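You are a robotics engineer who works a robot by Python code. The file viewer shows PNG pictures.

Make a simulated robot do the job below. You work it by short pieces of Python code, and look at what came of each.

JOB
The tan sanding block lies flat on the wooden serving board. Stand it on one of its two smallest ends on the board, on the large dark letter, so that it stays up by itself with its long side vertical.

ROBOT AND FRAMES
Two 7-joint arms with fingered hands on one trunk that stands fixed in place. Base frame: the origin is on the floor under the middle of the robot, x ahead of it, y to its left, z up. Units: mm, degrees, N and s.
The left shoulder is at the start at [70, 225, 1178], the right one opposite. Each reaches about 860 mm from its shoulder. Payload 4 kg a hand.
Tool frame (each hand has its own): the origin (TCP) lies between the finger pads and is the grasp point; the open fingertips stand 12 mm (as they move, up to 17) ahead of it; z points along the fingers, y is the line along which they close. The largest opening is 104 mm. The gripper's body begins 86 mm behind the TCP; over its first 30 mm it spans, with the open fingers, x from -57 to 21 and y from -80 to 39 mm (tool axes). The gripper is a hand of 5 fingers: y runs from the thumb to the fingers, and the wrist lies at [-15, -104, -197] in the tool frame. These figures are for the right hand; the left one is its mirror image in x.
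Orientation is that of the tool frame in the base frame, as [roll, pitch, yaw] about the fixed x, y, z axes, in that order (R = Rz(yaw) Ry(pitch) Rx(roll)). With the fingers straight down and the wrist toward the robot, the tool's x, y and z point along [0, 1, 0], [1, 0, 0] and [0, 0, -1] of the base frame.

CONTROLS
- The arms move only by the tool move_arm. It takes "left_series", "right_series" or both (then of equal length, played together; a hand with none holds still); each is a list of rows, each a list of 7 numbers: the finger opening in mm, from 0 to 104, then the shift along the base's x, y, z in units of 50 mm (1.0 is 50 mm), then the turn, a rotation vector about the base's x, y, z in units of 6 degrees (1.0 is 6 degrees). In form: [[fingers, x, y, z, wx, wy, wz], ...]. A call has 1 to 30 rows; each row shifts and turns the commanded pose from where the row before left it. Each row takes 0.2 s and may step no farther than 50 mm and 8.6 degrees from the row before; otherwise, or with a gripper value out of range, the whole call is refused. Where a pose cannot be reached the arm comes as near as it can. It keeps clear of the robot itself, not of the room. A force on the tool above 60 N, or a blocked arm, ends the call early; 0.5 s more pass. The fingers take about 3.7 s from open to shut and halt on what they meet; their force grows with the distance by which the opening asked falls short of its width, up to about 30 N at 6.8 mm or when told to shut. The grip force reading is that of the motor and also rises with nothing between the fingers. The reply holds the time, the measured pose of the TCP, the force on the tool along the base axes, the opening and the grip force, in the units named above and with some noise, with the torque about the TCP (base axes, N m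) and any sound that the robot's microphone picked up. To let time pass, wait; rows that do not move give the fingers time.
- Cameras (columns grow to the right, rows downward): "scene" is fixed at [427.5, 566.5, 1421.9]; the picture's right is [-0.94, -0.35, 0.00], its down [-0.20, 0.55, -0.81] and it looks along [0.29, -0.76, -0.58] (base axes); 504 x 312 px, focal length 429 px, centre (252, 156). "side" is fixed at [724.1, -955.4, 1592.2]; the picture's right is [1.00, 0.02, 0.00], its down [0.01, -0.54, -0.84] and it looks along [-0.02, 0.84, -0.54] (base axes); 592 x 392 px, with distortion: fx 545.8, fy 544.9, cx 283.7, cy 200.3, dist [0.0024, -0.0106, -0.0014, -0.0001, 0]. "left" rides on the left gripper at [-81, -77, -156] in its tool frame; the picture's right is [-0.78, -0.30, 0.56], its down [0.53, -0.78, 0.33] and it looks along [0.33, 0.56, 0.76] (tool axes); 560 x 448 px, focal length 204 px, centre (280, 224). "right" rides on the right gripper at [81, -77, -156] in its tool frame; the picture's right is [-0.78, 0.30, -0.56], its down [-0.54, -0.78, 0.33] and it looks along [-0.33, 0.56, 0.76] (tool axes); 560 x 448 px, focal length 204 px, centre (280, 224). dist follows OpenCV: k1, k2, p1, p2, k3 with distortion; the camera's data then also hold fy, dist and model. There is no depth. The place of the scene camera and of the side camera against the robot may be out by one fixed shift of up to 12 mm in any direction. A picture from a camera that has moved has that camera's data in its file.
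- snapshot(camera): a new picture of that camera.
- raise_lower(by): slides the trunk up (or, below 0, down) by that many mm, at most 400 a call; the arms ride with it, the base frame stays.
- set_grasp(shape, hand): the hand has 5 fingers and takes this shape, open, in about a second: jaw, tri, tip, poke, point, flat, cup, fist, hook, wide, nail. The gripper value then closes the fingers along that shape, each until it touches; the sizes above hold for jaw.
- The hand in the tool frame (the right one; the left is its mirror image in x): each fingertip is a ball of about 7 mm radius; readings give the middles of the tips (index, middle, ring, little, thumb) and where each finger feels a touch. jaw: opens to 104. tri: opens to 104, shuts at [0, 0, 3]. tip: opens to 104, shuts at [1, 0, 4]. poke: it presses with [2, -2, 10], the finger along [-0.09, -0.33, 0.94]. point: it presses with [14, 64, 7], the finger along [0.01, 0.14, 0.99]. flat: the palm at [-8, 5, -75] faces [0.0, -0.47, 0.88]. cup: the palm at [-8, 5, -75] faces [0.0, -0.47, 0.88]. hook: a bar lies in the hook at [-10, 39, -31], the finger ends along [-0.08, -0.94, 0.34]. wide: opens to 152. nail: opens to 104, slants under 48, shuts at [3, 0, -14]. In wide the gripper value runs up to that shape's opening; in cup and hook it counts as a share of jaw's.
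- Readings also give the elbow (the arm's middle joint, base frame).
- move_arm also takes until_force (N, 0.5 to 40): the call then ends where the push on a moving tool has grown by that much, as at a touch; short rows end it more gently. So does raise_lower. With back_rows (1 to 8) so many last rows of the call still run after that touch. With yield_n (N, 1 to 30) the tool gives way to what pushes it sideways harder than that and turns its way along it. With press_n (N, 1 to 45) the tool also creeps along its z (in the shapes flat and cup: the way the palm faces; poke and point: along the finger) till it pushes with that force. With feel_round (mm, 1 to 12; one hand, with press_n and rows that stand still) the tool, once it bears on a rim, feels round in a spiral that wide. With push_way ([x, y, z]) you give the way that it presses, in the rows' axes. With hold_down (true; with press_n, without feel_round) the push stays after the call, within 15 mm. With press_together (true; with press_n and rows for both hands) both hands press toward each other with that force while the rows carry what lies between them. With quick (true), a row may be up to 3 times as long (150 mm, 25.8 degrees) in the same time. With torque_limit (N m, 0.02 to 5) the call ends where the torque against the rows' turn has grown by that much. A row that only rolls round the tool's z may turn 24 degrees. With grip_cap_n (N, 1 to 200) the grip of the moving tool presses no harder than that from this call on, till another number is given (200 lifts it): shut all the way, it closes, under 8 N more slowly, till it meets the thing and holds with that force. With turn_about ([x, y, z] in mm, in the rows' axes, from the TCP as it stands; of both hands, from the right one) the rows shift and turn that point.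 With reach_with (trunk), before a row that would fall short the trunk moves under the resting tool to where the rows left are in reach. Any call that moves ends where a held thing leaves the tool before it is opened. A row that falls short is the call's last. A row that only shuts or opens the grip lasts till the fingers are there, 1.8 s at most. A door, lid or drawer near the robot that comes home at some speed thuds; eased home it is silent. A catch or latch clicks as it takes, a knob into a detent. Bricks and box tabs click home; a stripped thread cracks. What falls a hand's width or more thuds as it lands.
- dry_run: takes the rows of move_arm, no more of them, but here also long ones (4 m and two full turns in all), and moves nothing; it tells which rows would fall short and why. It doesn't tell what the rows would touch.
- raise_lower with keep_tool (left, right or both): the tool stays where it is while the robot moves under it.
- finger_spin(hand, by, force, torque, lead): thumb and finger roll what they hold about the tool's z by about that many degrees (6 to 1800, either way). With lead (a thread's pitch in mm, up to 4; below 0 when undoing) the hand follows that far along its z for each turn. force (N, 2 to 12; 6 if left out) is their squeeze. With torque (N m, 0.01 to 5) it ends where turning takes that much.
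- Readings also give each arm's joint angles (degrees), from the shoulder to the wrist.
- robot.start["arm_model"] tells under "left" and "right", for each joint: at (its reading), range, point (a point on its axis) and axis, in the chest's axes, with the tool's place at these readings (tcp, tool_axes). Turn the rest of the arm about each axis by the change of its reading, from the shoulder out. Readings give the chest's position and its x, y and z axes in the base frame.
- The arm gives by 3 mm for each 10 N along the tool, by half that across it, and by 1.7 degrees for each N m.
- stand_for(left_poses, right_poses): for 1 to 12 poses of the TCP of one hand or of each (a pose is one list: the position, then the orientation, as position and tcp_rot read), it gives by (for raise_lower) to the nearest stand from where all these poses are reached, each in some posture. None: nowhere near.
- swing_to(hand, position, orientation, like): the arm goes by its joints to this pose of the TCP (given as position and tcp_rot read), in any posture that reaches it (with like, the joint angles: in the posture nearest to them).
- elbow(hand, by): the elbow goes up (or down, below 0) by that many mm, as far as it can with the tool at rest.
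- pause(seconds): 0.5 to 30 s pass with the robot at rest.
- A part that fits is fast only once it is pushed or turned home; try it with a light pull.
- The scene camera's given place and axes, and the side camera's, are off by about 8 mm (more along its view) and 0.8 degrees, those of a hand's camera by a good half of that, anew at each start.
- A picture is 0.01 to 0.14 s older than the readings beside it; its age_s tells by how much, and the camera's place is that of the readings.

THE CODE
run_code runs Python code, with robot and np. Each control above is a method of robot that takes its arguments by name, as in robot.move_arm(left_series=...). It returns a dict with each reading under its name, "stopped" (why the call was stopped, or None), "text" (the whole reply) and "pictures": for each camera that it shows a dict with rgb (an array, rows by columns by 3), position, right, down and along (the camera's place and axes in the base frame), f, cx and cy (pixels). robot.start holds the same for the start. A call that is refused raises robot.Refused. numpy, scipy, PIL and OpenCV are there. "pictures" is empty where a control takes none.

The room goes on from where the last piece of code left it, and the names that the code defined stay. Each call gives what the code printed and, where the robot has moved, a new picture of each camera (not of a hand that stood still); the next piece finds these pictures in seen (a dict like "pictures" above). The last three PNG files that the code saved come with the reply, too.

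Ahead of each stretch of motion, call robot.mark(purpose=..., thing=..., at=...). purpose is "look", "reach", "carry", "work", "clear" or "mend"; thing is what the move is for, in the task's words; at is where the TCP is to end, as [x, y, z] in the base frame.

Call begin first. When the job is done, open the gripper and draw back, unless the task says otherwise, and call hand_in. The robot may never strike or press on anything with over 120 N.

Request:
begin()

```text
The code runs in /workdir/runs/start0.
clock: 0.0
left_position: [486.0, 217.6, 1114.7]
left_tcp_rot: [-179.9, 0.0, 90.0]
left_ft_force: [-0.9, 0.7, 0.2]
left_wrist_torque: [-0.03, 0.0, 0.0]
left_opening: 103.4
left_gripper_force: 0.0
left_shape: jaw
left_fingertips: [[-6.0, 57.4, 3.0], [10.7, 59.0, 4.4], [28.7, 60.2, 0.2], [43.0, 57.1, -19.4], [0.2, -59.0, 2.5]]
left_joint angles: [67.2, 44.0, -32.9, 123.7, 59.2, -115.2, 51.8]
left_elbow: [302.1, 446.1, 1099.8]
right_position: [559.9, -242.9, 1023.1]
right_tcp_rot: [-180.0, 0.0, 89.9]
right_ft_force: [-0.9, 0.2, -0.9]
right_wrist_torque: [-0.02, 0.0, 0.03]
right_opening: 103.9
right_gripper_force: 0.1
right_shape: jaw
right_fingertips: [[6.2, 57.7, 2.9], [-10.7, 58.9, 3.8], [-28.6, 58.8, 0.5], [-43.2, 56.3, -19.5], [-0.1, -59.2, 2.5]]
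right_joint angles: [70.3, 54.4, -57.3, 112.4, -123.8, 86.2, -130.1]
right_elbow: [266.9, -483.0, 1120.0]
trunk travel left (down, up): [-673.0, 267.0]
chest position: [-0.1, -0.7, 1178.3]
chest axes: [[1.0, -0.0002, -0.0002], [0.0002, 1.0, 0.0], [0.0002, 0.0, 1.0]]
at 0 s; pictures: scene, right, left, side
```

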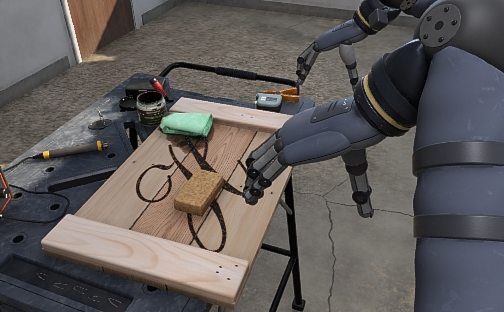

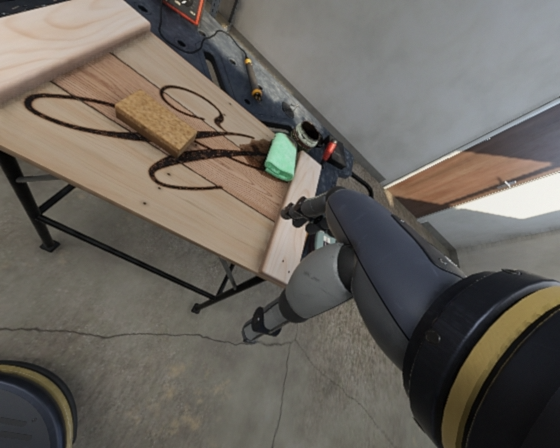

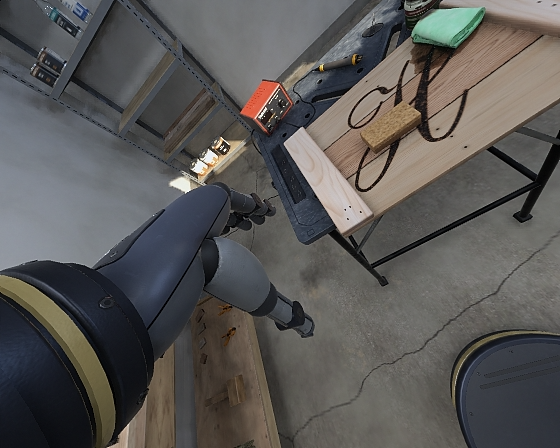

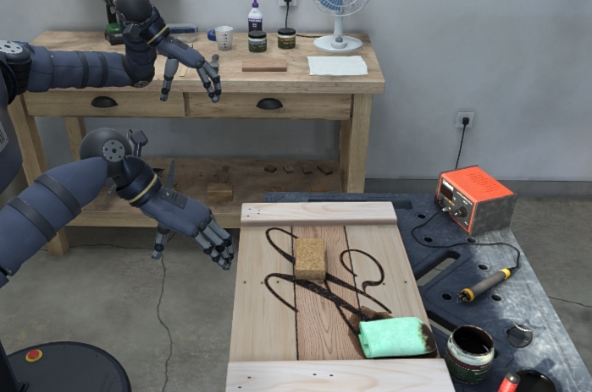

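```python
from PIL import Image
import cv2
S=robot.start
print(S.keys())
P=S['pictures']
for k,v in P.items():
    print(k,{a:(b if a!='rgb' else b.shape) for a,b in v.items()})
print(S['arm_model'])
def crop(p,box,sc,name):
    im=Image.fromarray(p['rgb']).crop(box)
    im=im.resize((im.width*sc,im.height*sc),Image.BICUBIC); im.save(name)
crop(P['scene'],(120,120,280,270),6,'a.png')
crop(P['side'],(250,210,410,350),6,'b.png')
crop(P['right'],(90,60,240,200),6,'c.png')
```

```text
dict_keys(['stopped', 'text', 'clock', 'left_position', 'left_tcp_rot', 'left_ft_force', 'left_wrist_torque', 'left_opening', 'left_gripper_force', 'left_shape', 'left_fingertips', 'left_joint angles', 'left_elbow', 'right_position', 'right_tcp_rot', 'right_ft_force', 'right_wrist_torque', 'right_opening', 'right_gripper_force', 'right_shape', 'right_fingertips', 'right_joint angles', 'right_elbow', 'trunk travel left (down, up)', 'chest position', 'chest axes', 'pictures', 'arm_model'])
scene {'position': array([ 427.5,  566.5, 1421.9]), 'right': array([-0.9365, -0.3507,  0.    ]), 'down': array([-0.2043,  0.5455, -0.8128]), 'along': array([ 0.2851, -0.7612, -0.5825]), 'f': 428.6, 'cx': 252.0, 'cy': 156.0, 'age_s': 0.03, 'rgb': (312, 504, 3)}
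right {'position': array([ 483.7, -163.5, 1178.9]), 'right': array([ 0.2948, -0.7776,  0.5554]), 'down': array([-0.7783, -0.5327, -0.3326]), 'along': array([ 0.5544, -0.3341, -0.7622]), 'f': 203.8, 'cx': 280.0, 'cy': 224.0, 'age_s': 0.045, 'rgb': (448, 560, 3)}
left {'position': array([ 409.2,  136.4, 1269.3]), 'right': array([-0.2967, -0.7768, -0.5554]), 'down': array([-0.778 ,  0.5339, -0.3311]), 'along': array([ 0.5538,  0.3339, -0.7627]), 'f': 203.8, 'cx': 280.0, 'cy': 224.0, 'age_s': 0.041, 'rgb': (448, 560, 3)}
side {'position': array([ 724.1, -955.4, 1592.2]), 'right': array([0.9997, 0.0231, 0.    ]), 'down': array([ 0.0124, -0.5359, -0.8442]), 'along': array([-0.0195,  0.844 , -0.536 ]), 'f': 545.8, 'cx': 283.7, 'cy': 200.3, 'fy': 544.9, 'dist': array([ 0.0024, -0.0106, -0.0014, -0.0001,  0.    ]), 'model': 'radial', 'age_s': 0.052, 'rgb': (392, 592, 3)}
{'left': {'at': [67.22, 43.99, -32.93, 123.67, 59.21, -115.17, 51.78], 'range': [[-66.0, 170.0], [-23.0, 147.0], [-147.0, 147.0], [2.0, 144.0], [-164.0, 164.0], [-115.0, 115.0], [-172.0, 172.0]], 'point': [[69.8, 155.0, 0.1], [69.8, 225.0, 0.1], [135.5, 293.8, -27.5], [302.2, 446.4, -79.3], [339.8, 383.1, -9.8], [380.3, 233.3, 132.9], [413.4, 233.3, 88.9]], 'axis': [[0.0, -1.0, 0.0], [0.387, 0.0, 0.9221], [-0.6634, -0.6945, 0.2784], [0.3271, -0.6039, -0.7269], [-0.1923, 0.7106, -0.6768], [-0.6273, -0.6194, -0.472], [-0.6012, 0.0, 0.7991]], 'slides': [False, False, False, False, False, False, False], 'tcp': [484.6, 218.3, -64.4], 'tool_axes': [[-0.0008, 1.0, -0.0005], [1.0, 0.0008, -0.0008], [-0.0008, -0.0005, -1.0]]}, 'right': {'at': [70.32, 54.37, -57.25, 112.44, -123.76, 86.16, -130.06], 'range': [[-66.0, 170.0], [-23.0, 147.0], [-147.0, 147.0], [2.0, 144.0], [-164.0, 164.0], [-115.0, 115.0], [-172.0, 172.0]],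 'point': [[69.8, -155.0, 0.1], [69.8, -225.0, 0.1], [124.1, -305.5, -19.3], [267.3, -483.4, -59.0], [338.7, -419.0, -27.5], [455.5, -258.2, 42.7], [488.6, -258.2, -1.2]], 'axis': [[0.0, -1.0, 0.0], [-0.3365, 0.0, -0.9417], [0.5485, -0.8128, -0.196], [-0.131, -0.3151, 0.94], [0.554, 0.7631, 0.333], [-0.6107, 0.6443, -0.4604], [0.6016, -0.0005, -0.7988]], 'slides': [False, False, False, False, False, False, False], 'tcp': [559.9, -243.2, -154.6], 'tool_axes': [[0.001, 1.0, 0.0002], [1.0, -0.001, -0.0002], [-0.0002, 0.0002, -1.0]]}}
at 0 s; pictures: a.png, b.png, c.png
```

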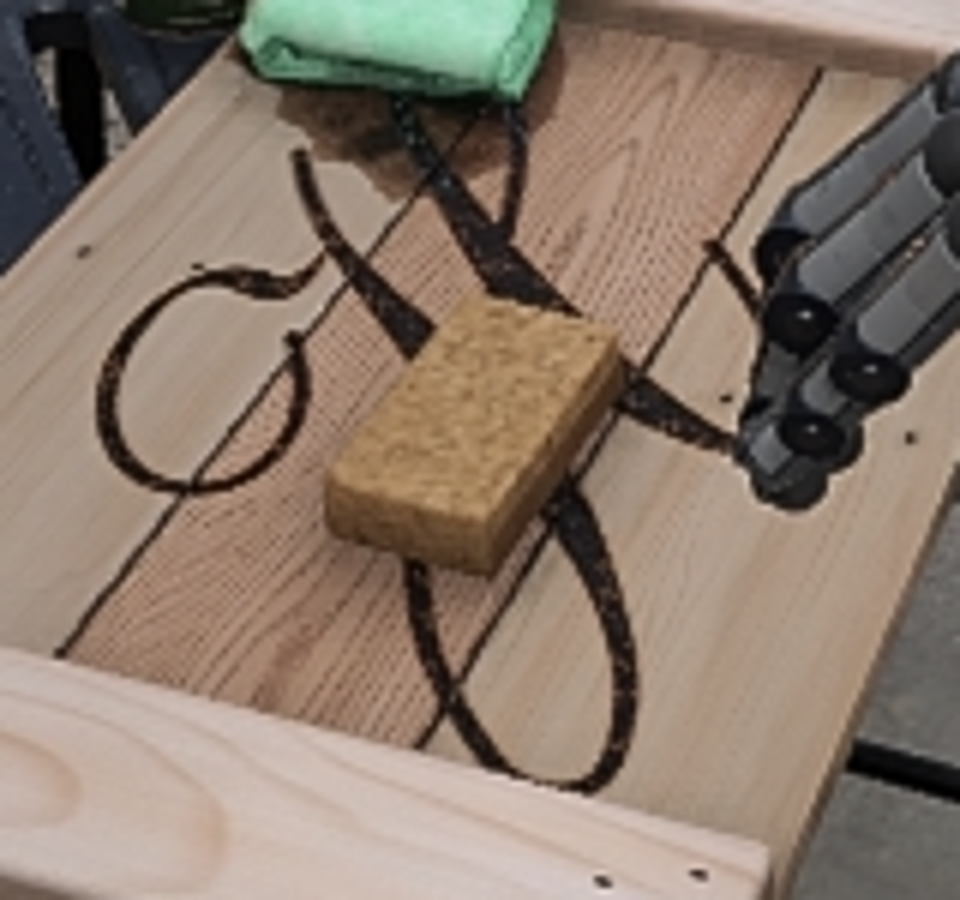

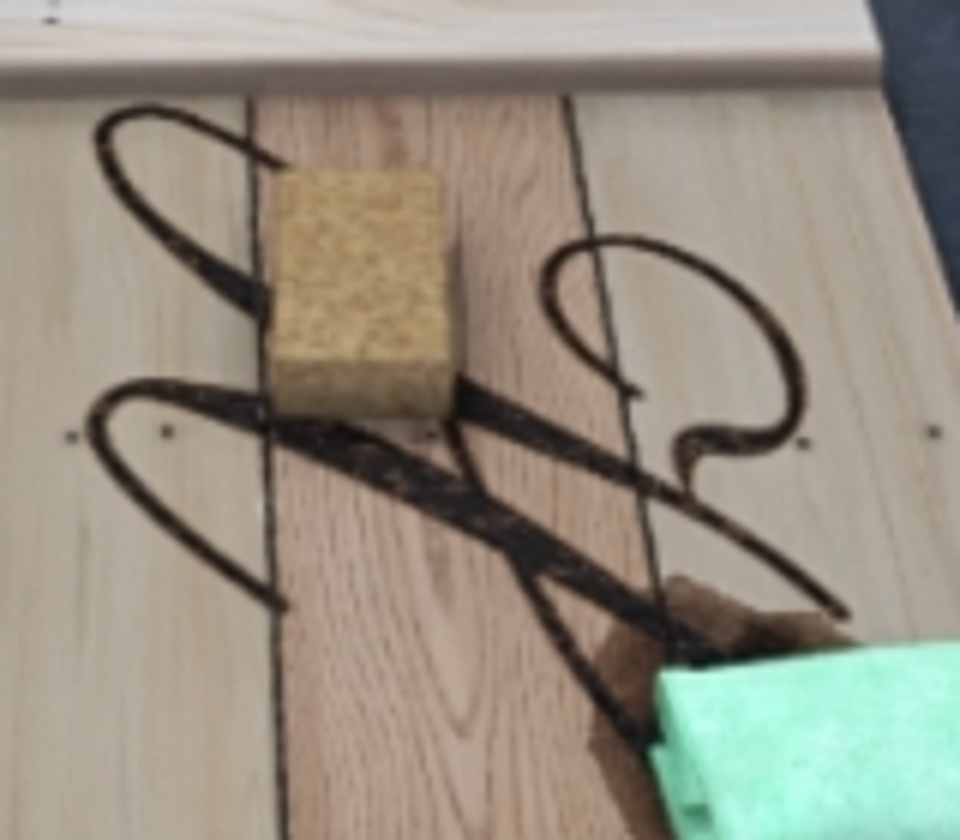

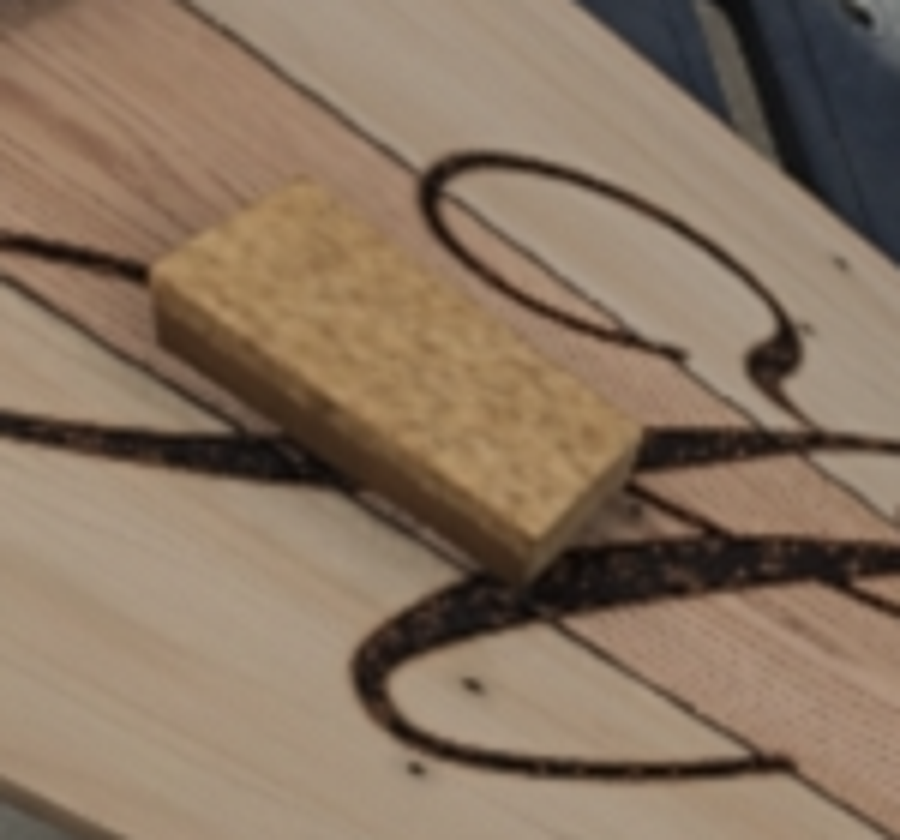

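```python
crop(P['left'],(330,50,490,200),6,'a.png')
def ray(p,uv):
    x=(uv[0]-p['cx'])/p['f']; y=(uv[1]-p['cy'])/p.get('fy',p['f'])
    if 'dist' in p:
        K=np.array([[p['f'],0,p['cx']],[0,p['fy'],p['cy']],[0,0,1]])
        x,y=cv2.undistortPoints(np.array([[uv]],float),K,np.array(p['dist']))[0,0]
    d=p['along']+x*p['right']+y*p['down']
    return np.array(p['position'],float),d/np.linalg.norm(d)
def proj(p,X):
    d=np.array(X,float)-p['position']
    x=d@p['right']/(d@p['along']);y=d@p['down']/(d@p['along'])
    if 'dist' in p:
        k1,k2,p1,p2,k3=p['dist'];r2=x*x+y*y
        x,y=x*(1+k1*r2+k2*r2*r2)+2*p1*x*y+p2*(r2+2*x*x), y*(1+k1*r2+k2*r2*r2)+p1*(r2+2*y*y)+2*p2*x*y
    return np.array([p['cx']+p['f']*x,p['cy']+p.get('fy',p['f'])*y])
def tri(obs):
    A=np.zeros((3,3));b=np.zeros(3);R=[]
    for p,uv in obs:
        o,d=ray(p,uv);M=np.eye(3)-np.outer(d,d);A+=M;b+=M@o;R.append((o,M))
    X=np.linalg.solve(A,b)
    return X,[round(float(np.linalg.norm(M@(X-o))),1) for o,M in R]
def onz(p,uv,z):
    o,d=ray(p,uv);return o+d*(z-o[2])/d[2]
off={'scene':(120,120),'side':(250,210),'right':(90,60),'left':(330,50)}
def U(c,x,y): return (P[c],(off[c][0]+x/6,off[c][1]+y/6))
pts={
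'top near(-x) -y':[U('scene',617,330),U('side',273,360),U('right',528,540)],
'top far -y':[U('scene',470,295),U('side',451,362),U('right',643,425)],
'top far +y':[U('scene',326,478),U('side',440,171),U('right',310,177)],
'top near +y':[U('scene',490,520),U('side',280,170),U('right',150,268)],
'bot near -y':[U('scene',620,395),U('side',274,417),U('right',522,588)],
'bot near +y':[U('scene',492,575),U('right',160,340)],
'curl end':[U('scene',290,338),U('side',640,396),U('right',686,355)],
'lower curl end':[U('scene',707,243),U('side',287,607),U('right',793,765)],
'dot':[U('scene',727,398),U('side',167,432),U('right',472,686)],
'dot2':[U('scene',84,251),U('side',934,432),U('right',842,263)],
}
for k,o in pts.items():
    X,e=tri(o);print(k,X.round(1),e)
```

```text
top near(-x) -y [728.8 -76.3 861.5] [5.7, 1.0, 5.7]
top far -y [789.2 -76.9 861.7] [3.0, 1.3, 4.1]
top far +y [789.   28.4 863.1] [2.6, 3.7, 5.7]
top near +y [729.3  28.6 863.5] [3.0, 2.9, 5.4]
bot near -y [729.9 -76.1 834.6] [3.8, 1.8, 3.8]
bot near +y [730.8  26.6 835.9] [4.2, 4.2]
curl end [857.3 -62.3 833.8] [3.3, 2.6, 5.5]
lower curl end [ 733.9 -169.9  834.8] [4.8, 1.1, 5.1]
dot [692.1 -85.4 835.8] [4.5, 1.0, 4.5]
dot2 [957.2 -79.2 834.2] [4.2, 2.7, 6.5]
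at 0 s; pictures: a.png
```

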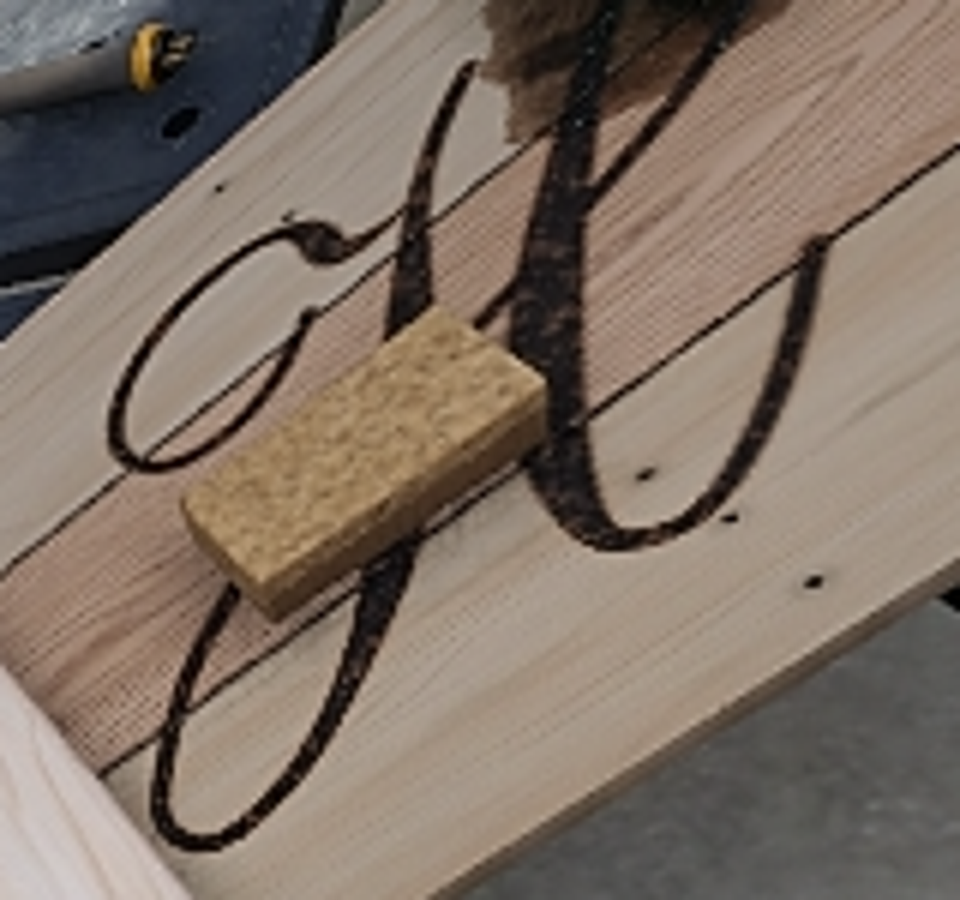

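```python
from scipy.optimize import least_squares
from scipy.spatial.transform import Rotation as Rot
pts['top near(-x) -y'].append(U('left',546,380))
pts['top far -y'].append(U('left',438,303))
pts['top far +y'].append(U('left',178,503))
pts['top near +y'].append(U('left',260,588))
pts['bot near -y'].append(U('left',547,437))
pts['bot near +y'].append(U('left',275,624))
pts['curl end'].append(U('left',314,313))
pts['lower curl end'].append(U('left',822,239))
pts['dot'].append(U('left',646,473))
pts['dot2'].append(U('left',220,188))
pts['dot3']=[U('side',72,437),U('right',416,769),U('left',730,518)]
pts['tipA']=[U('scene',298,150),U('side',848,615),U('left',471,64)]
pts['dot4']=[U('scene',910,437),U('left',814,582)]
pts['dot5']=[U('scene',198,266),U('side',804,443),U('right',808,328),U('left',288,217)]
names=list(P.keys())
def cname(p): return [k for k in P if P[k] is p][0]
def adj(p,d):
    q=dict(p);R=Rot.from_rotvec(np.radians(d[3:6])).as_matrix()
    q['position']=p['position']+d[:3]
    for a in('right','down','along'): q[a]=R@p[a]
    return q
keys=list(pts);X0=np.array([tri(pts[k])[0] for k in keys])
def res(v):
    C={n:adj(P[n],v[6*i:6*i+6]) for i,n in enumerate(names)}
    X=v[24:].reshape(-1,3);r=[]
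    for k,x in zip(keys,X):
        for p,uv in pts[k]: r+=list((proj(C[cname(p)],x)-uv)/0.5)
    for i,n in enumerate(names):
        s=(7,0.5) if n in('scene','side') else (2.8,0.3)
        r+=list(v[6*i:6*i+3]/s[0])+list(v[6*i+3:6*i+6]/s[1])
    return np.array(r)
sol=least_squares(res,np.r_[np.zeros(24),X0.ravel()])
print(sol.cost);print(dict(zip(names,sol.x[:24].reshape(4,6).round(2))))
cov=np.linalg.inv(sol.jac.T@sol.jac);sd=np.sqrt(np.diag(cov))[24:].reshape(-1,3)
for k,x,s in zip(keys,sol.x[24:].reshape(-1,3),sd):print(k,x.round(1),s.round(1))
C={n:adj(P[n],sol.x[6*i:6*i+6]) for i,n in enumerate(names)}
def ortho(p,z,xr=(560,1060),yr=(-450,280),sc=1.5):
    xs=np.arange(xr[1],xr[0],-1/sc);ys=np.arange(yr[1],yr[0],-1/sc)
    Y,Xg=np.meshgrid(ys,xs);D=np.stack([Xg,Y,np.full_like(Y,z)],-1)-p['position']
    w=D@p['along'];u=p['cx']+p['f']*(D@p['right'])/w-.5;v=p['cy']+p.get('fy',p['f'])*(D@p['down'])/w-.5
    im=cv2.remap(p['rgb'],u.astype('f4'),v.astype('f4'),cv2.INTER_CUBIC)
    for x in range(int(np.ceil(xr[0]/50)*50),xr[1],50):
        r=int((xr[1]-x)*sc);cv2.line(im,(0,r),(im.shape[1],r),(0,120,255),1);cv2.putText(im,str(x),(2,r-2),0,.4,(255,255,0))
    for y in range(int(np.ceil(yr[0]/50)*50),yr[1],50):
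        c=int((yr[1]-y)*sc);cv2.line(im,(c,0),(c,im.shape[0]),(0,120,255),1);cv2.putText(im,str(y),(c+2,12),0,.4,(255,255,0))
    return im
zb=np.mean([x[2] for k,x in zip(keys,sol.x[24:].reshape(-1,3)) if not k.startswith(('top','bot'))]);print(zb)
Image.fromarray(ortho(C['side'],zb)).save('a.png')
Image.fromarray(ortho(C['left'],zb)).save('b.png')
```

```text
20.002208576272533
{'scene': array([-1.01, 10.95,  3.67,  0.14,  0.25, -0.09]), 'right': array([ 1.67, -0.53,  2.  ,  0.02, -0.14, -0.03]), 'left': array([-2.  , -2.02, -1.71,  0.04,  0.05, -0.2 ]), 'side': array([ 3.12,  4.96, -5.49, -0.3 , -0.04, -0.04])}
top near(-x) -y [733.3 -76.2 854.4] [3.  2.5 3.7]
top far -y [794.  -76.8 855. ] [3.2 2.5 3.7]
top far +y [794.2  30.2 854.8] [3.2 2.6 3.7]
top near +y [733.8  30.8 855.2] [3.  2.5 3.7]
bot near -y [734.4 -76.1 826.9] [3.  2.5 3.8]
bot near +y [734.3  30.  830. ] [3.  2.6 3.8]
curl end [862.2 -62.3 826.6] [3.6 2.7 3.9]
lower curl end [ 737.7 -171.1  827.5] [3.1 2.7 3.8]
dot [696.3 -84.9 827.6] [2.9 2.5 3.8]
dot2 [962.8 -79.1 827.7] [4.  2.8 4. ]
dot3 [663.6 -88.5 827.5] [2.8 2.5 3.9]
tipA [ 919.9 -170.   827.6] [3.8 2.9 4. ]
dot4 [627.3 -86.6 829.1] [3.1 3.1 5. ]
dot5 [916.7 -85.9 827.7] [3.8 2.8 3.9]
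827.6603140608631
at 0 s; pictures: a.png, b.png
```

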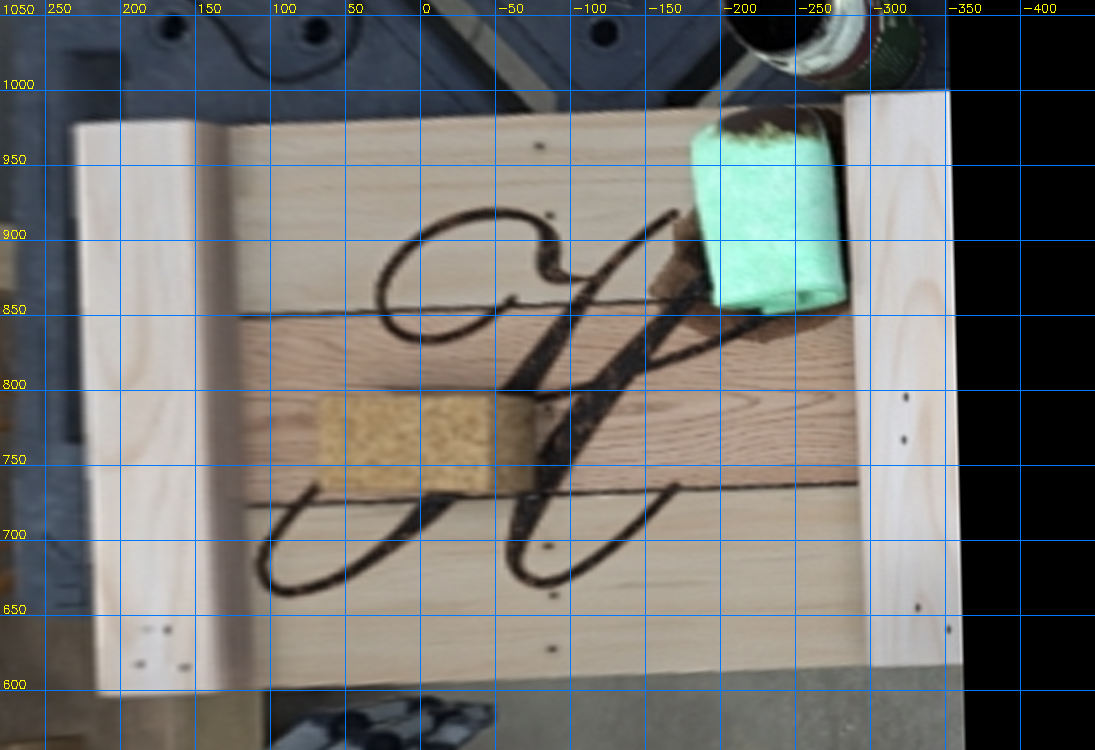

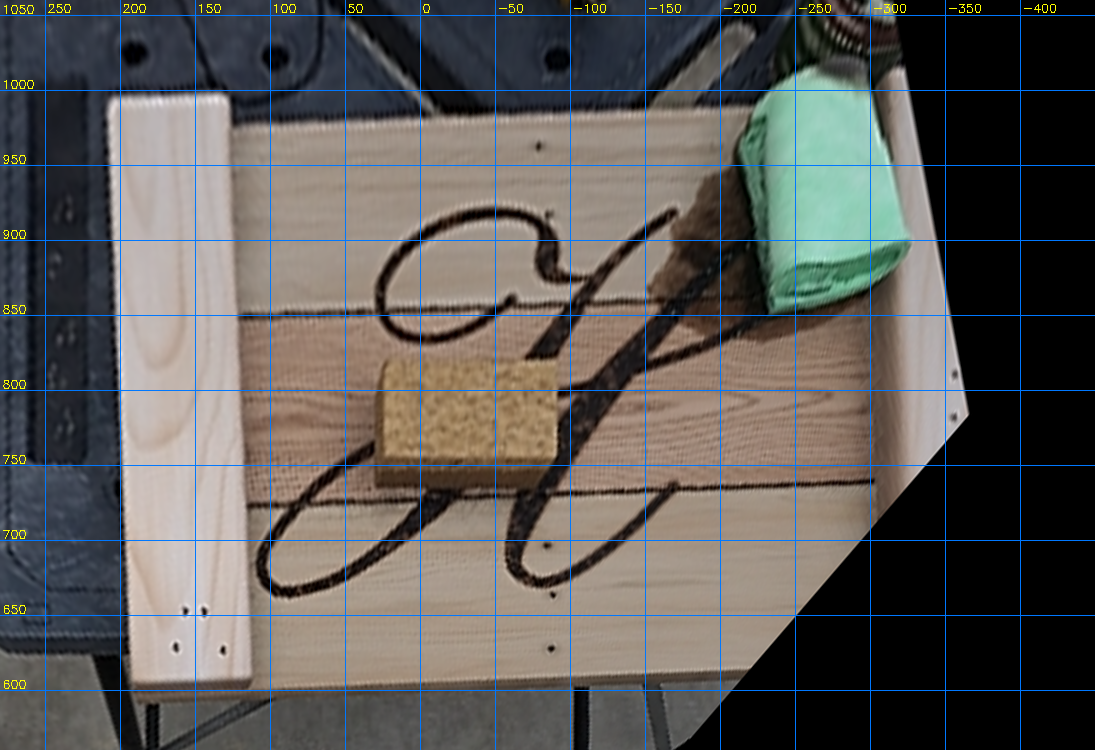

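```python
R0=np.array([[0,1,0],[1,0,0],[0,0,-1.]]).T
def Rx(a):return Rot.from_euler('x',a,degrees=True).as_matrix()
def Ry(a):return Rot.from_euler('y',a,degrees=True).as_matrix()
def Rz(a):return Rot.from_euler('z',a,degrees=True).as_matrix()
def rpy(R):return list(Rot.from_matrix(R).as_euler('xyz',degrees=True))
def Rm(e):return Rot.from_euler('xyz',e,degrees=True).as_matrix()
def rows_between(p0,Ra,p1,Rb,n,op):
    dp=(np.array(p1,float)-p0)/n/50;w=Rot.from_matrix(Rb@Ra.T).as_rotvec(degrees=True)/n/6
    return [[float(op),*map(float,dp),*map(float,w)] for i in range(n)]
pR=np.array(S['right_position']);RR=Rm(S['right_tcp_rot'])
for a in (0,-8,-15):
  for b in (0,5,10):
    Rg=Ry(-b)@Rx(a)@R0;pg=np.array([764,-8,851.])
    w=pg+Rg@np.array([-15,-104,-197])
    print(a,b,'wrist',w.round(),np.linalg.norm(w-[70,-225,1178]).round(),np.linalg.norm((w-[70,-225,1178])[:2]).round())
    try:
        print('  ',robot.stand_for(right_poses=[list(pg)+rpy(Rg)])['text'])
        print('  ',robot.dry_run(right_series=rows_between(pR,RR,pg,Rg,10,104))['text'])
    except Exception as e:print(e)
```

```text
0 0 wrist [ 660.  -23. 1048.] 637.0 624.0
   by: None
   every row is in reach
right fingertips at the last pose, as now bent (base frame): [[822.0, -2.0, 849.0], [823.0, -19.0, 848.0], [823.0, -36.0, 852.0], [821.0, -51.0, 871.0], [705.0, -8.0, 850.0]]
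0 5 wrist [ 643.  -23. 1038.] 624.0 608.0
   by: -100.0
   every row is in reach
right fingertips at the last pose, as now bent (base frame): [[822.0, -2.0, 854.0], [823.0, -19.0, 853.0], [823.0, -36.0, 857.0], [819.0, -51.0, 876.0], [705.0, -8.0, 845.0]]
0 10 wrist [ 627.  -23. 1027.] 612.0 593.0
   by: -100.0
   every row is in reach
right fingertips at the last pose, as now bent (base frame): [[822.0, -2.0, 859.0], [823.0, -19.0, 858.0], [822.0, -36.0, 862.0], [817.0, -51.0, 880.0], [706.0, -8.0, 839.0]]
-8 0 wrist [ 660.    5. 1048.] 646.0 633.0
   by: None
   right hand would fall short: row 10 (row 10: the arm is stretched; short by 5.0 mm and 0.0 degrees; the last pose is in reach with the trunk moved by -50.0 mm; with reach_with the robot looks for a place from which the rows are in reach)
right fingertips at the last pose, as now bent (base frame): [[822.0, -3.0, 848.0], [823.0, -20.0, 849.0], [823.0, -36.0, 856.0], [821.0, -48.0, 876.0], [705.0, -9.0, 850.0]]
-8 5 wrist [ 643.    5. 1038.] 633.0 617.0
   by: None
   every row is in reach
right fingertips at the last pose, as now bent (base frame): [[822.0, -3.0, 853.0], [823.0, -20.0, 854.0], [823.0, -36.0, 861.0], [819.0, -48.0, 881.0], [705.0, -9.0, 845.0]]
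-8 10 wrist [ 627.    5. 1027.] 621.0 603.0
   by: -100.0
   every row is in reach
right fingertips at the last pose, as now bent (base frame): [[822.0, -3.0, 858.0], [823.0, -20.0, 860.0], [822.0, -36.0, 866.0], [816.0, -48.0, 886.0], [706.0, -9.0, 839.0]]
-15 0 wrist [ 660.   28. 1045.] 656.0 642.0
   by: None
   right hand would fall short: row 10 (row 10: the arm is stretched; short by 15.0 mm and 1.0 degrees; the last pose is in reach with the trunk moved by -100.0 mm; with reach_with the robot looks for a place from which the rows are in reach)
right fingertips at the last pose, as now bent (base frame): [[822.0, -3.0, 847.0], [823.0, -20.0, 851.0], [823.0, -35.0, 859.0], [821.0, -45.0, 881.0], [705.0, -9.0, 850.0]]
-15 5 wrist [ 643.   28. 1035.] 643.0 627.0
   by: None
   every row is in reach
right fingertips at the last pose, as now bent (base frame): [[822.0, -3.0, 852.0], [823.0, -20.0, 856.0], [822.0, -35.0, 864.0], [818.0, -45.0, 886.0], [705.0, -9.0, 845.0]]
-15 10 wrist [ 628.   28. 1024.] 632.0 613.0
   by: None
   every row is in reach
right fingertips at the last pose, as now bent (base frame): [[822.0, -3.0, 857.0], [822.0, -20.0, 861.0], [821.0, -35.0, 869.0], [815.0, -45.0, 891.0], [706.0, -9.0, 840.0]]
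at 0 s; pictures: scene, side
```

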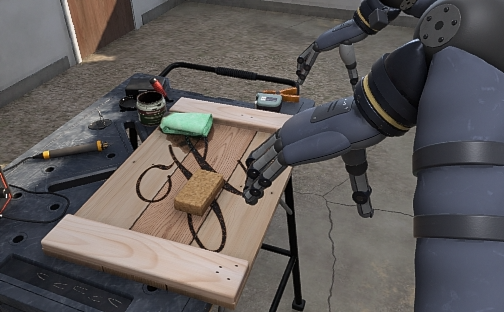

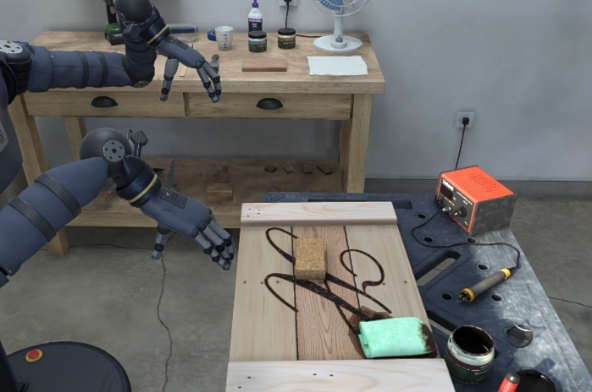

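```python
Rg=Ry(-3)@Rx(-7)@R0; pg=np.array([764,-6,851.])
for yaw in (-25,-40):
    Q=Rz(yaw)@Rx(90);Rp=Q@Rg
    bot=np.array([764,-76.5,841.3])
    pp=np.array([790,-92,828.])+Q@(pg-bot)
    dz=np.array([0,0,90.])
    rows=rows_between(pR,RR,pg+[0,0,65]+dz,Rg,6,104)+rows_between(pg+[0,0,65],Rg,pg,Rg,2,104)+rows_between(pg,Rg,pg+[0,0,40],Rg,2,104)+rows_between(pg+[0,0,40],Rg,pp+[0,0,35],Rp,14,104)+rows_between(pp+[0,0,35],Rp,pp,Rp,2,104)
    print(yaw,pp.round(),'wrist',(pp+Rp@[-15,-104,-197]).round())
    print(robot.dry_run(right_series=rows)['text'])
    print(robot.stand_for(right_poses=[list(pg)+rpy(Rg),list(pp)+rpy(Rp)])['text'])
```

```text
-25 [ 786. -101.  898.] wrist [ 601. -226.  908.]
every row is in reach
right fingertips at the last pose, as now bent (base frame): [[839.0, -125.0, 994.0], [840.0, -127.0, 977.0], [837.0, -132.0, 961.0], [826.0, -149.0, 948.0], [735.0, -72.0, 988.0]]
by: None
-40 [784. -99. 898.] wrist [ 573. -173.  908.]
right hand would fall short: row 21, 22, 23, 24, 25, 26 (row 21: joint 5 at its end (1 is at the shoulder); short by 4.0 mm and 4.0 degrees; another posture of the arm reaches the last pose; with reach_with the robot looks for a place from which the rows are in reach)
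right fingertips at the last pose, as now bent (base frame): [[829.0, -137.0, 994.0], [829.0, -138.0, 977.0], [824.0, -143.0, 961.0], [809.0, -157.0, 948.0], [742.0, -58.0, 988.0]]
by: None
at 0 s; pictures: scene, side
```

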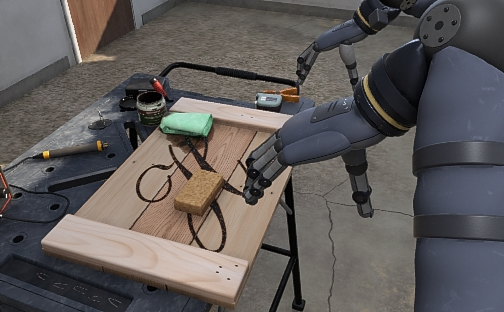

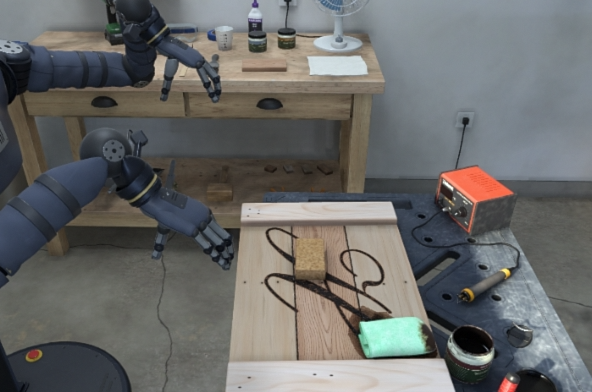

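```python
M=S['arm_model']['right']
def fk(q,ch=np.array([0,-.7,1088.3])):
    R=np.eye(3);t=np.zeros(3);pp_=[]
    for i in range(7):
        p=np.array(M['point'][i]);a=np.array(M['axis'][i]);pp_.append(R@p+t+ch)
        Ri=Rot.from_rotvec(a/np.linalg.norm(a)*np.radians(q[i]-M['at'][i])).as_matrix()
        t=t+R@(p-Ri@p);R=R@Ri
    return R@np.array(M['tcp'])+t+ch,R@np.array(M['tool_axes']).T,pp_
def ik(p,R,q0):
    def f(q):
        a,b,_=fk(q);return np.r_[a-p,5*Rot.from_matrix(b@R.T).as_rotvec(degrees=True),0.03*(q-q0)]
    return least_squares(f,q0).x
q=np.array(M['at'],float)
def track(q,p0,Ra,p1,Rb,n=8):
    w=Rot.from_matrix(Rb@Ra.T).as_rotvec()
    for s in np.linspace(0,1,n+1)[1:]: q=ik(p0+(p1-p0)*s,Rot.from_rotvec(w*s).as_matrix()@Ra,q)
    return q
qg=track(q,pR-[0,0,90],RR,pg,Rg);print(qg.round(),fk(qg)[2][3].round())
for yaw in (0,-10,-20,-30):
    Q=Rz(yaw)@Rx(90);Rp=Q@Rg;pp=np.array([790,-92,828.])+Q@(pg-bot)
    qq=track(qg,pg,Rg,pp,Rp);print(yaw,qq.round(),fk(qq)[2][3].round(),fk(qq)[2][5].round())
```

```text
[  80.   -6.  -71.   33. -143.   65. -138.] [ 392. -171. 1039.]
0 [  63.    9.  -14.   22.  -76.   52. -187.] [ 369. -272.  957.] [ 675. -294.  908.]
-10 [  51.   13.  -20.   48.  -83.   36. -168.] [ 332. -293.  899.] [ 642. -271.  908.]
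-20 [  48.   19.  -34.   61.  -97.   17. -140.] [ 314. -324.  889.] [ 613. -242.  908.]
-30 [  43.   16.  -31.   69. -152.   17.  -90.] [ 299. -310.  865.] [ 590. -209.  908.]
at 0 s; pictures: none, as the robot has not moved
```

```python
def path_rows(ps,Rs,ops):
    rows=[]
    for i in range(1,len(ps)):
        dp=(ps[i]-ps[i-1])/50;w=Rot.from_matrix(Rs[i]@Rs[i-1].T).as_rotvec(degrees=True)/6
        rows.append([float(ops[i] if np.ndim(ops) else ops),*map(float,dp),*map(float,w)])
    return rows
def slerp(Ra,Rb,s):return Rot.from_rotvec(Rot.from_matrix(Rb@Ra.T).as_rotvec()*s).as_matrix()@Ra
def ease(n):
    t=np.linspace(0,1,n+1);return 0.35*t+0.65*(3*t*t-2*t**3)
ph=pg+[0,0,55]
robot.mark(purpose="reach",thing="tan sanding block",at=[float(v) for v in pg])
r=robot.set_grasp(shape='tri',hand='right')
r=robot.raise_lower(by=-90);print(r['text'])
p0=np.array(r['right_position']);Ra=Rm(r['right_tcp_rot'])
s=ease(10)
rows=path_rows([p0+(ph-p0)*k+[0,0,12*np.sin(np.pi*k)] for k in s],[slerp(Ra,Rg,k) for k in s],104-14*s)
d=robot.dry_run(right_series=rows);print(d['text'])
if 'every row' in d['text']:
    r=robot.move_arm(right_series=rows);print(r['text'])
```

```text
clock: 2.6
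left_position: [484.4, 217.4, 1024.7]
left_tcp_rot: [180.0, 0.0, 90.0]
left_ft_force: [-0.2, -1.0, -0.5]
left_wrist_torque: [0.05, -0.02, -0.01]
left_opening: 103.4
left_gripper_force: 0.2
left_shape: jaw
left_fingertips: [[-6.0, 57.4, 3.0], [10.7, 59.0, 4.4], [28.7, 60.2, 0.2], [43.0, 57.1, -19.4], [0.2, -59.0, 2.5]]
left_joint angles: [67.2, 43.9, -32.9, 123.7, 59.2, -115.2, 51.8]
left_elbow: [300.3, 446.2, 1009.8]
right_position: [560.6, -244.3, 934.0]
right_tcp_rot: [-180.0, 0.0, 89.9]
right_ft_force: [0.0, -0.2, 0.3]
right_wrist_torque: [-0.01, 0.0, 0.02]
right_opening: 102.4
right_gripper_force: 0.1
right_shape: tri
right_fingertips: [[7.9, 58.0, 2.4], [-9.2, 58.8, 3.9], [-24.9, -7.2, -54.8], [-36.4, -8.3, -62.3], [0.0, -59.8, 1.1]]
right_joint angles: [70.2, 54.3, -57.1, 112.5, -123.8, 86.2, -130.1]
right_elbow: [266.9, -482.7, 1030.8]
trunk travel left (down, up): [-583.0, 357.0]
chest position: [0.1, -0.1, 1088.9]
chest axes: [[1.0, 0.0, 0.0001], [0.0, 1.0, 0.0], [-0.0001, 0.0, 1.0]]
every row is in reach
right fingertips at the last pose, as now bent (base frame): [[822.0, 3.0, 905.0], [823.0, -14.0, 906.0], [754.0, -23.0, 963.0], [752.0, -33.0, 971.0], [704.0, -5.0, 900.0]]
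clock: 5.1
left_position: [484.9, 219.2, 1023.7]
left_tcp_rot: [-179.9, 0.0, 90.0]
left_ft_force: [-0.5, 0.9, 0.6]
left_wrist_torque: [-0.01, -0.01, -0.02]
left_opening: 103.4
left_gripper_force: 0.0
left_shape: jaw
left_fingertips: [[-6.0, 57.4, 3.0], [10.7, 59.0, 4.4], [28.7, 60.2, 0.2], [43.0, 57.1, -19.4], [0.2, -59.0, 2.5]]
left_joint angles: [67.2, 43.9, -32.9, 123.7, 59.2, -115.3, 51.8]
left_elbow: [304.1, 447.0, 1009.2]
right_position: [763.1, -2.6, 908.2]
right_tcp_rot: [177.2, 7.1, 89.7]
right_ft_force: [-0.4, 0.6, 0.9]
right_wrist_torque: [-0.02, -0.01, -0.02]
right_opening: 91.2
right_gripper_force: 0.2
right_shape: tri
right_fingertips: [[9.4, 52.0, 4.6], [-8.8, 50.8, 3.5], [-24.9, -7.2, -54.8], [-36.4, -8.3, -62.3], [-0.1, -51.3, 3.5]]
right_joint angles: [86.9, -5.9, -75.9, 33.7, -134.4, 68.5, -139.2]
right_elbow: [397.5, -172.3, 1077.3]
right joints allow a turn about the tool's z of: [20.0, -20.0]
trunk travel left (down, up): [-583.0, 357.0]
chest position: [-0.1, 0.3, 1088.7]
chest axes: [[1.0, 0.0, -0.0001], [0.0, 1.0, -0.0002], [0.0001, 0.0002, 1.0]]
at 5 s; pictures: scene, right, left, side
```

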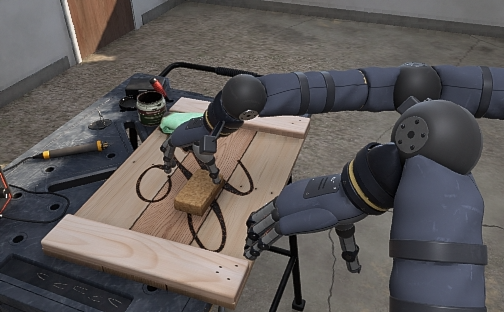

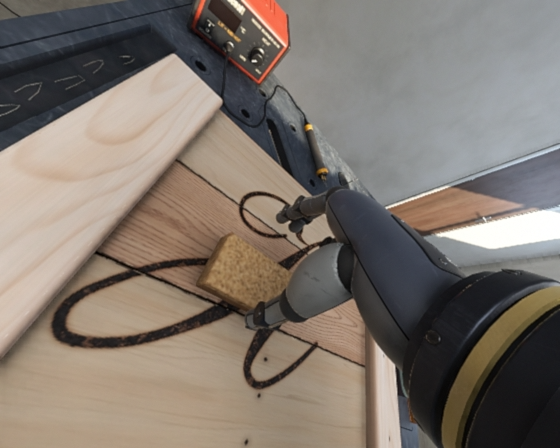

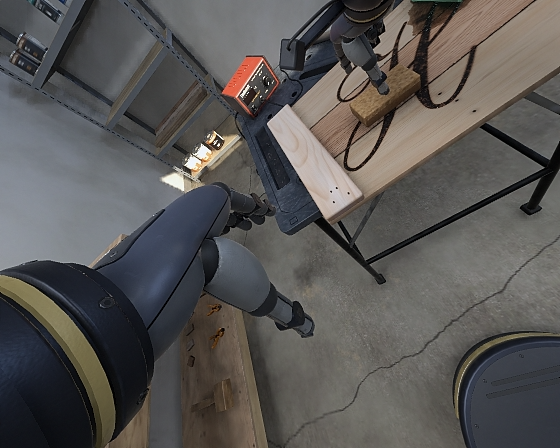

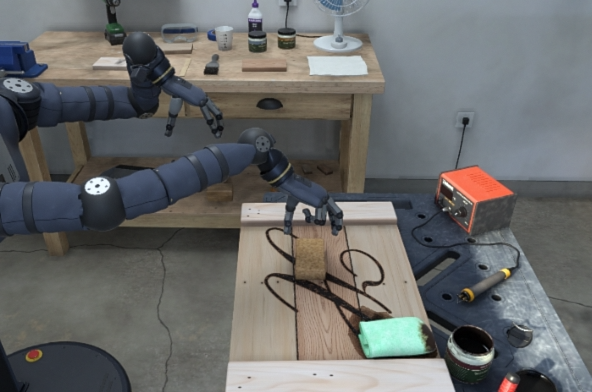

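```python
H=dict(seen)
def overlay(p,box,sc,name,segs=(),dots=()):
    im=np.array(Image.fromarray(p['rgb']).crop(box).resize(((box[2]-box[0])*sc,(box[3]-box[1])*sc),Image.BICUBIC))
    f=lambda X:tuple(((proj(p,X)-box[:2])*sc).round().astype(int).tolist())
    for a,b in segs:cv2.line(im,f(a),f(b),(0,255,0),1)
    for a in dots:
        rr=7*p['f']/((np.array(a)-p['position'])@p['along'])*sc;cv2.circle(im,f(a),int(rr),(255,0,0),1)
    Image.fromarray(im).save(name)
def boxsegs(c,R,h):
    import itertools
    V=list(itertools.product((-1,1),repeat=3))
    return [(c+R@(np.array(a)*h),c+R@(np.array(b)*h)) for a in V for b in V if a<b and sum(x!=y for x,y in zip(a,b))==1]
cb=np.array([763.8,-23,841.3]);hb=np.array([30.3,53.5,13.6])
def tips(r):return [np.array(r['right_position'])+Rm(r['right_tcp_rot'])@t for t in r['right_fingertips']]
D=dict(zip(names,sol.x[:24].reshape(4,6)))
T=tips(r);T=[T[0],T[1],T[4]]
overlay(adj(H['right'],D['right']),(170,180,350,410),5,'a.png',boxsegs(cb,np.eye(3),hb),T)
overlay(adj(H['side'],D['side']),(260,180,370,300),8,'b.png',boxsegs(cb,np.eye(3),hb),T)
overlay(adj(H['scene'],D['scene']),(140,120,250,230),8,'c.png',boxsegs(cb,np.eye(3),hb),T)
for k,x in zip(keys,sol.x[24:].reshape(-1,3)):print(k,((proj(adj(H['right'],D['right']),x)-[170,180])*5).round())
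```

```text
top near(-x) -y [579. 728.]
top far -y [638. 490.]
top far +y [321. 270.]
top near +y [192. 520.]
bot near -y [506. 718.]
bot near +y [146. 532.]
curl end [590. 285.]
lower curl end [743. 825.]
dot [488. 903.]
dot2 [684. 100.]
dot3 [ 454. 1083.]
tipA [811. 316.]
dot4 [ 392. 1320.]
dot5 [673. 200.]
at 5 s; pictures: a.png, b.png, c.png
```

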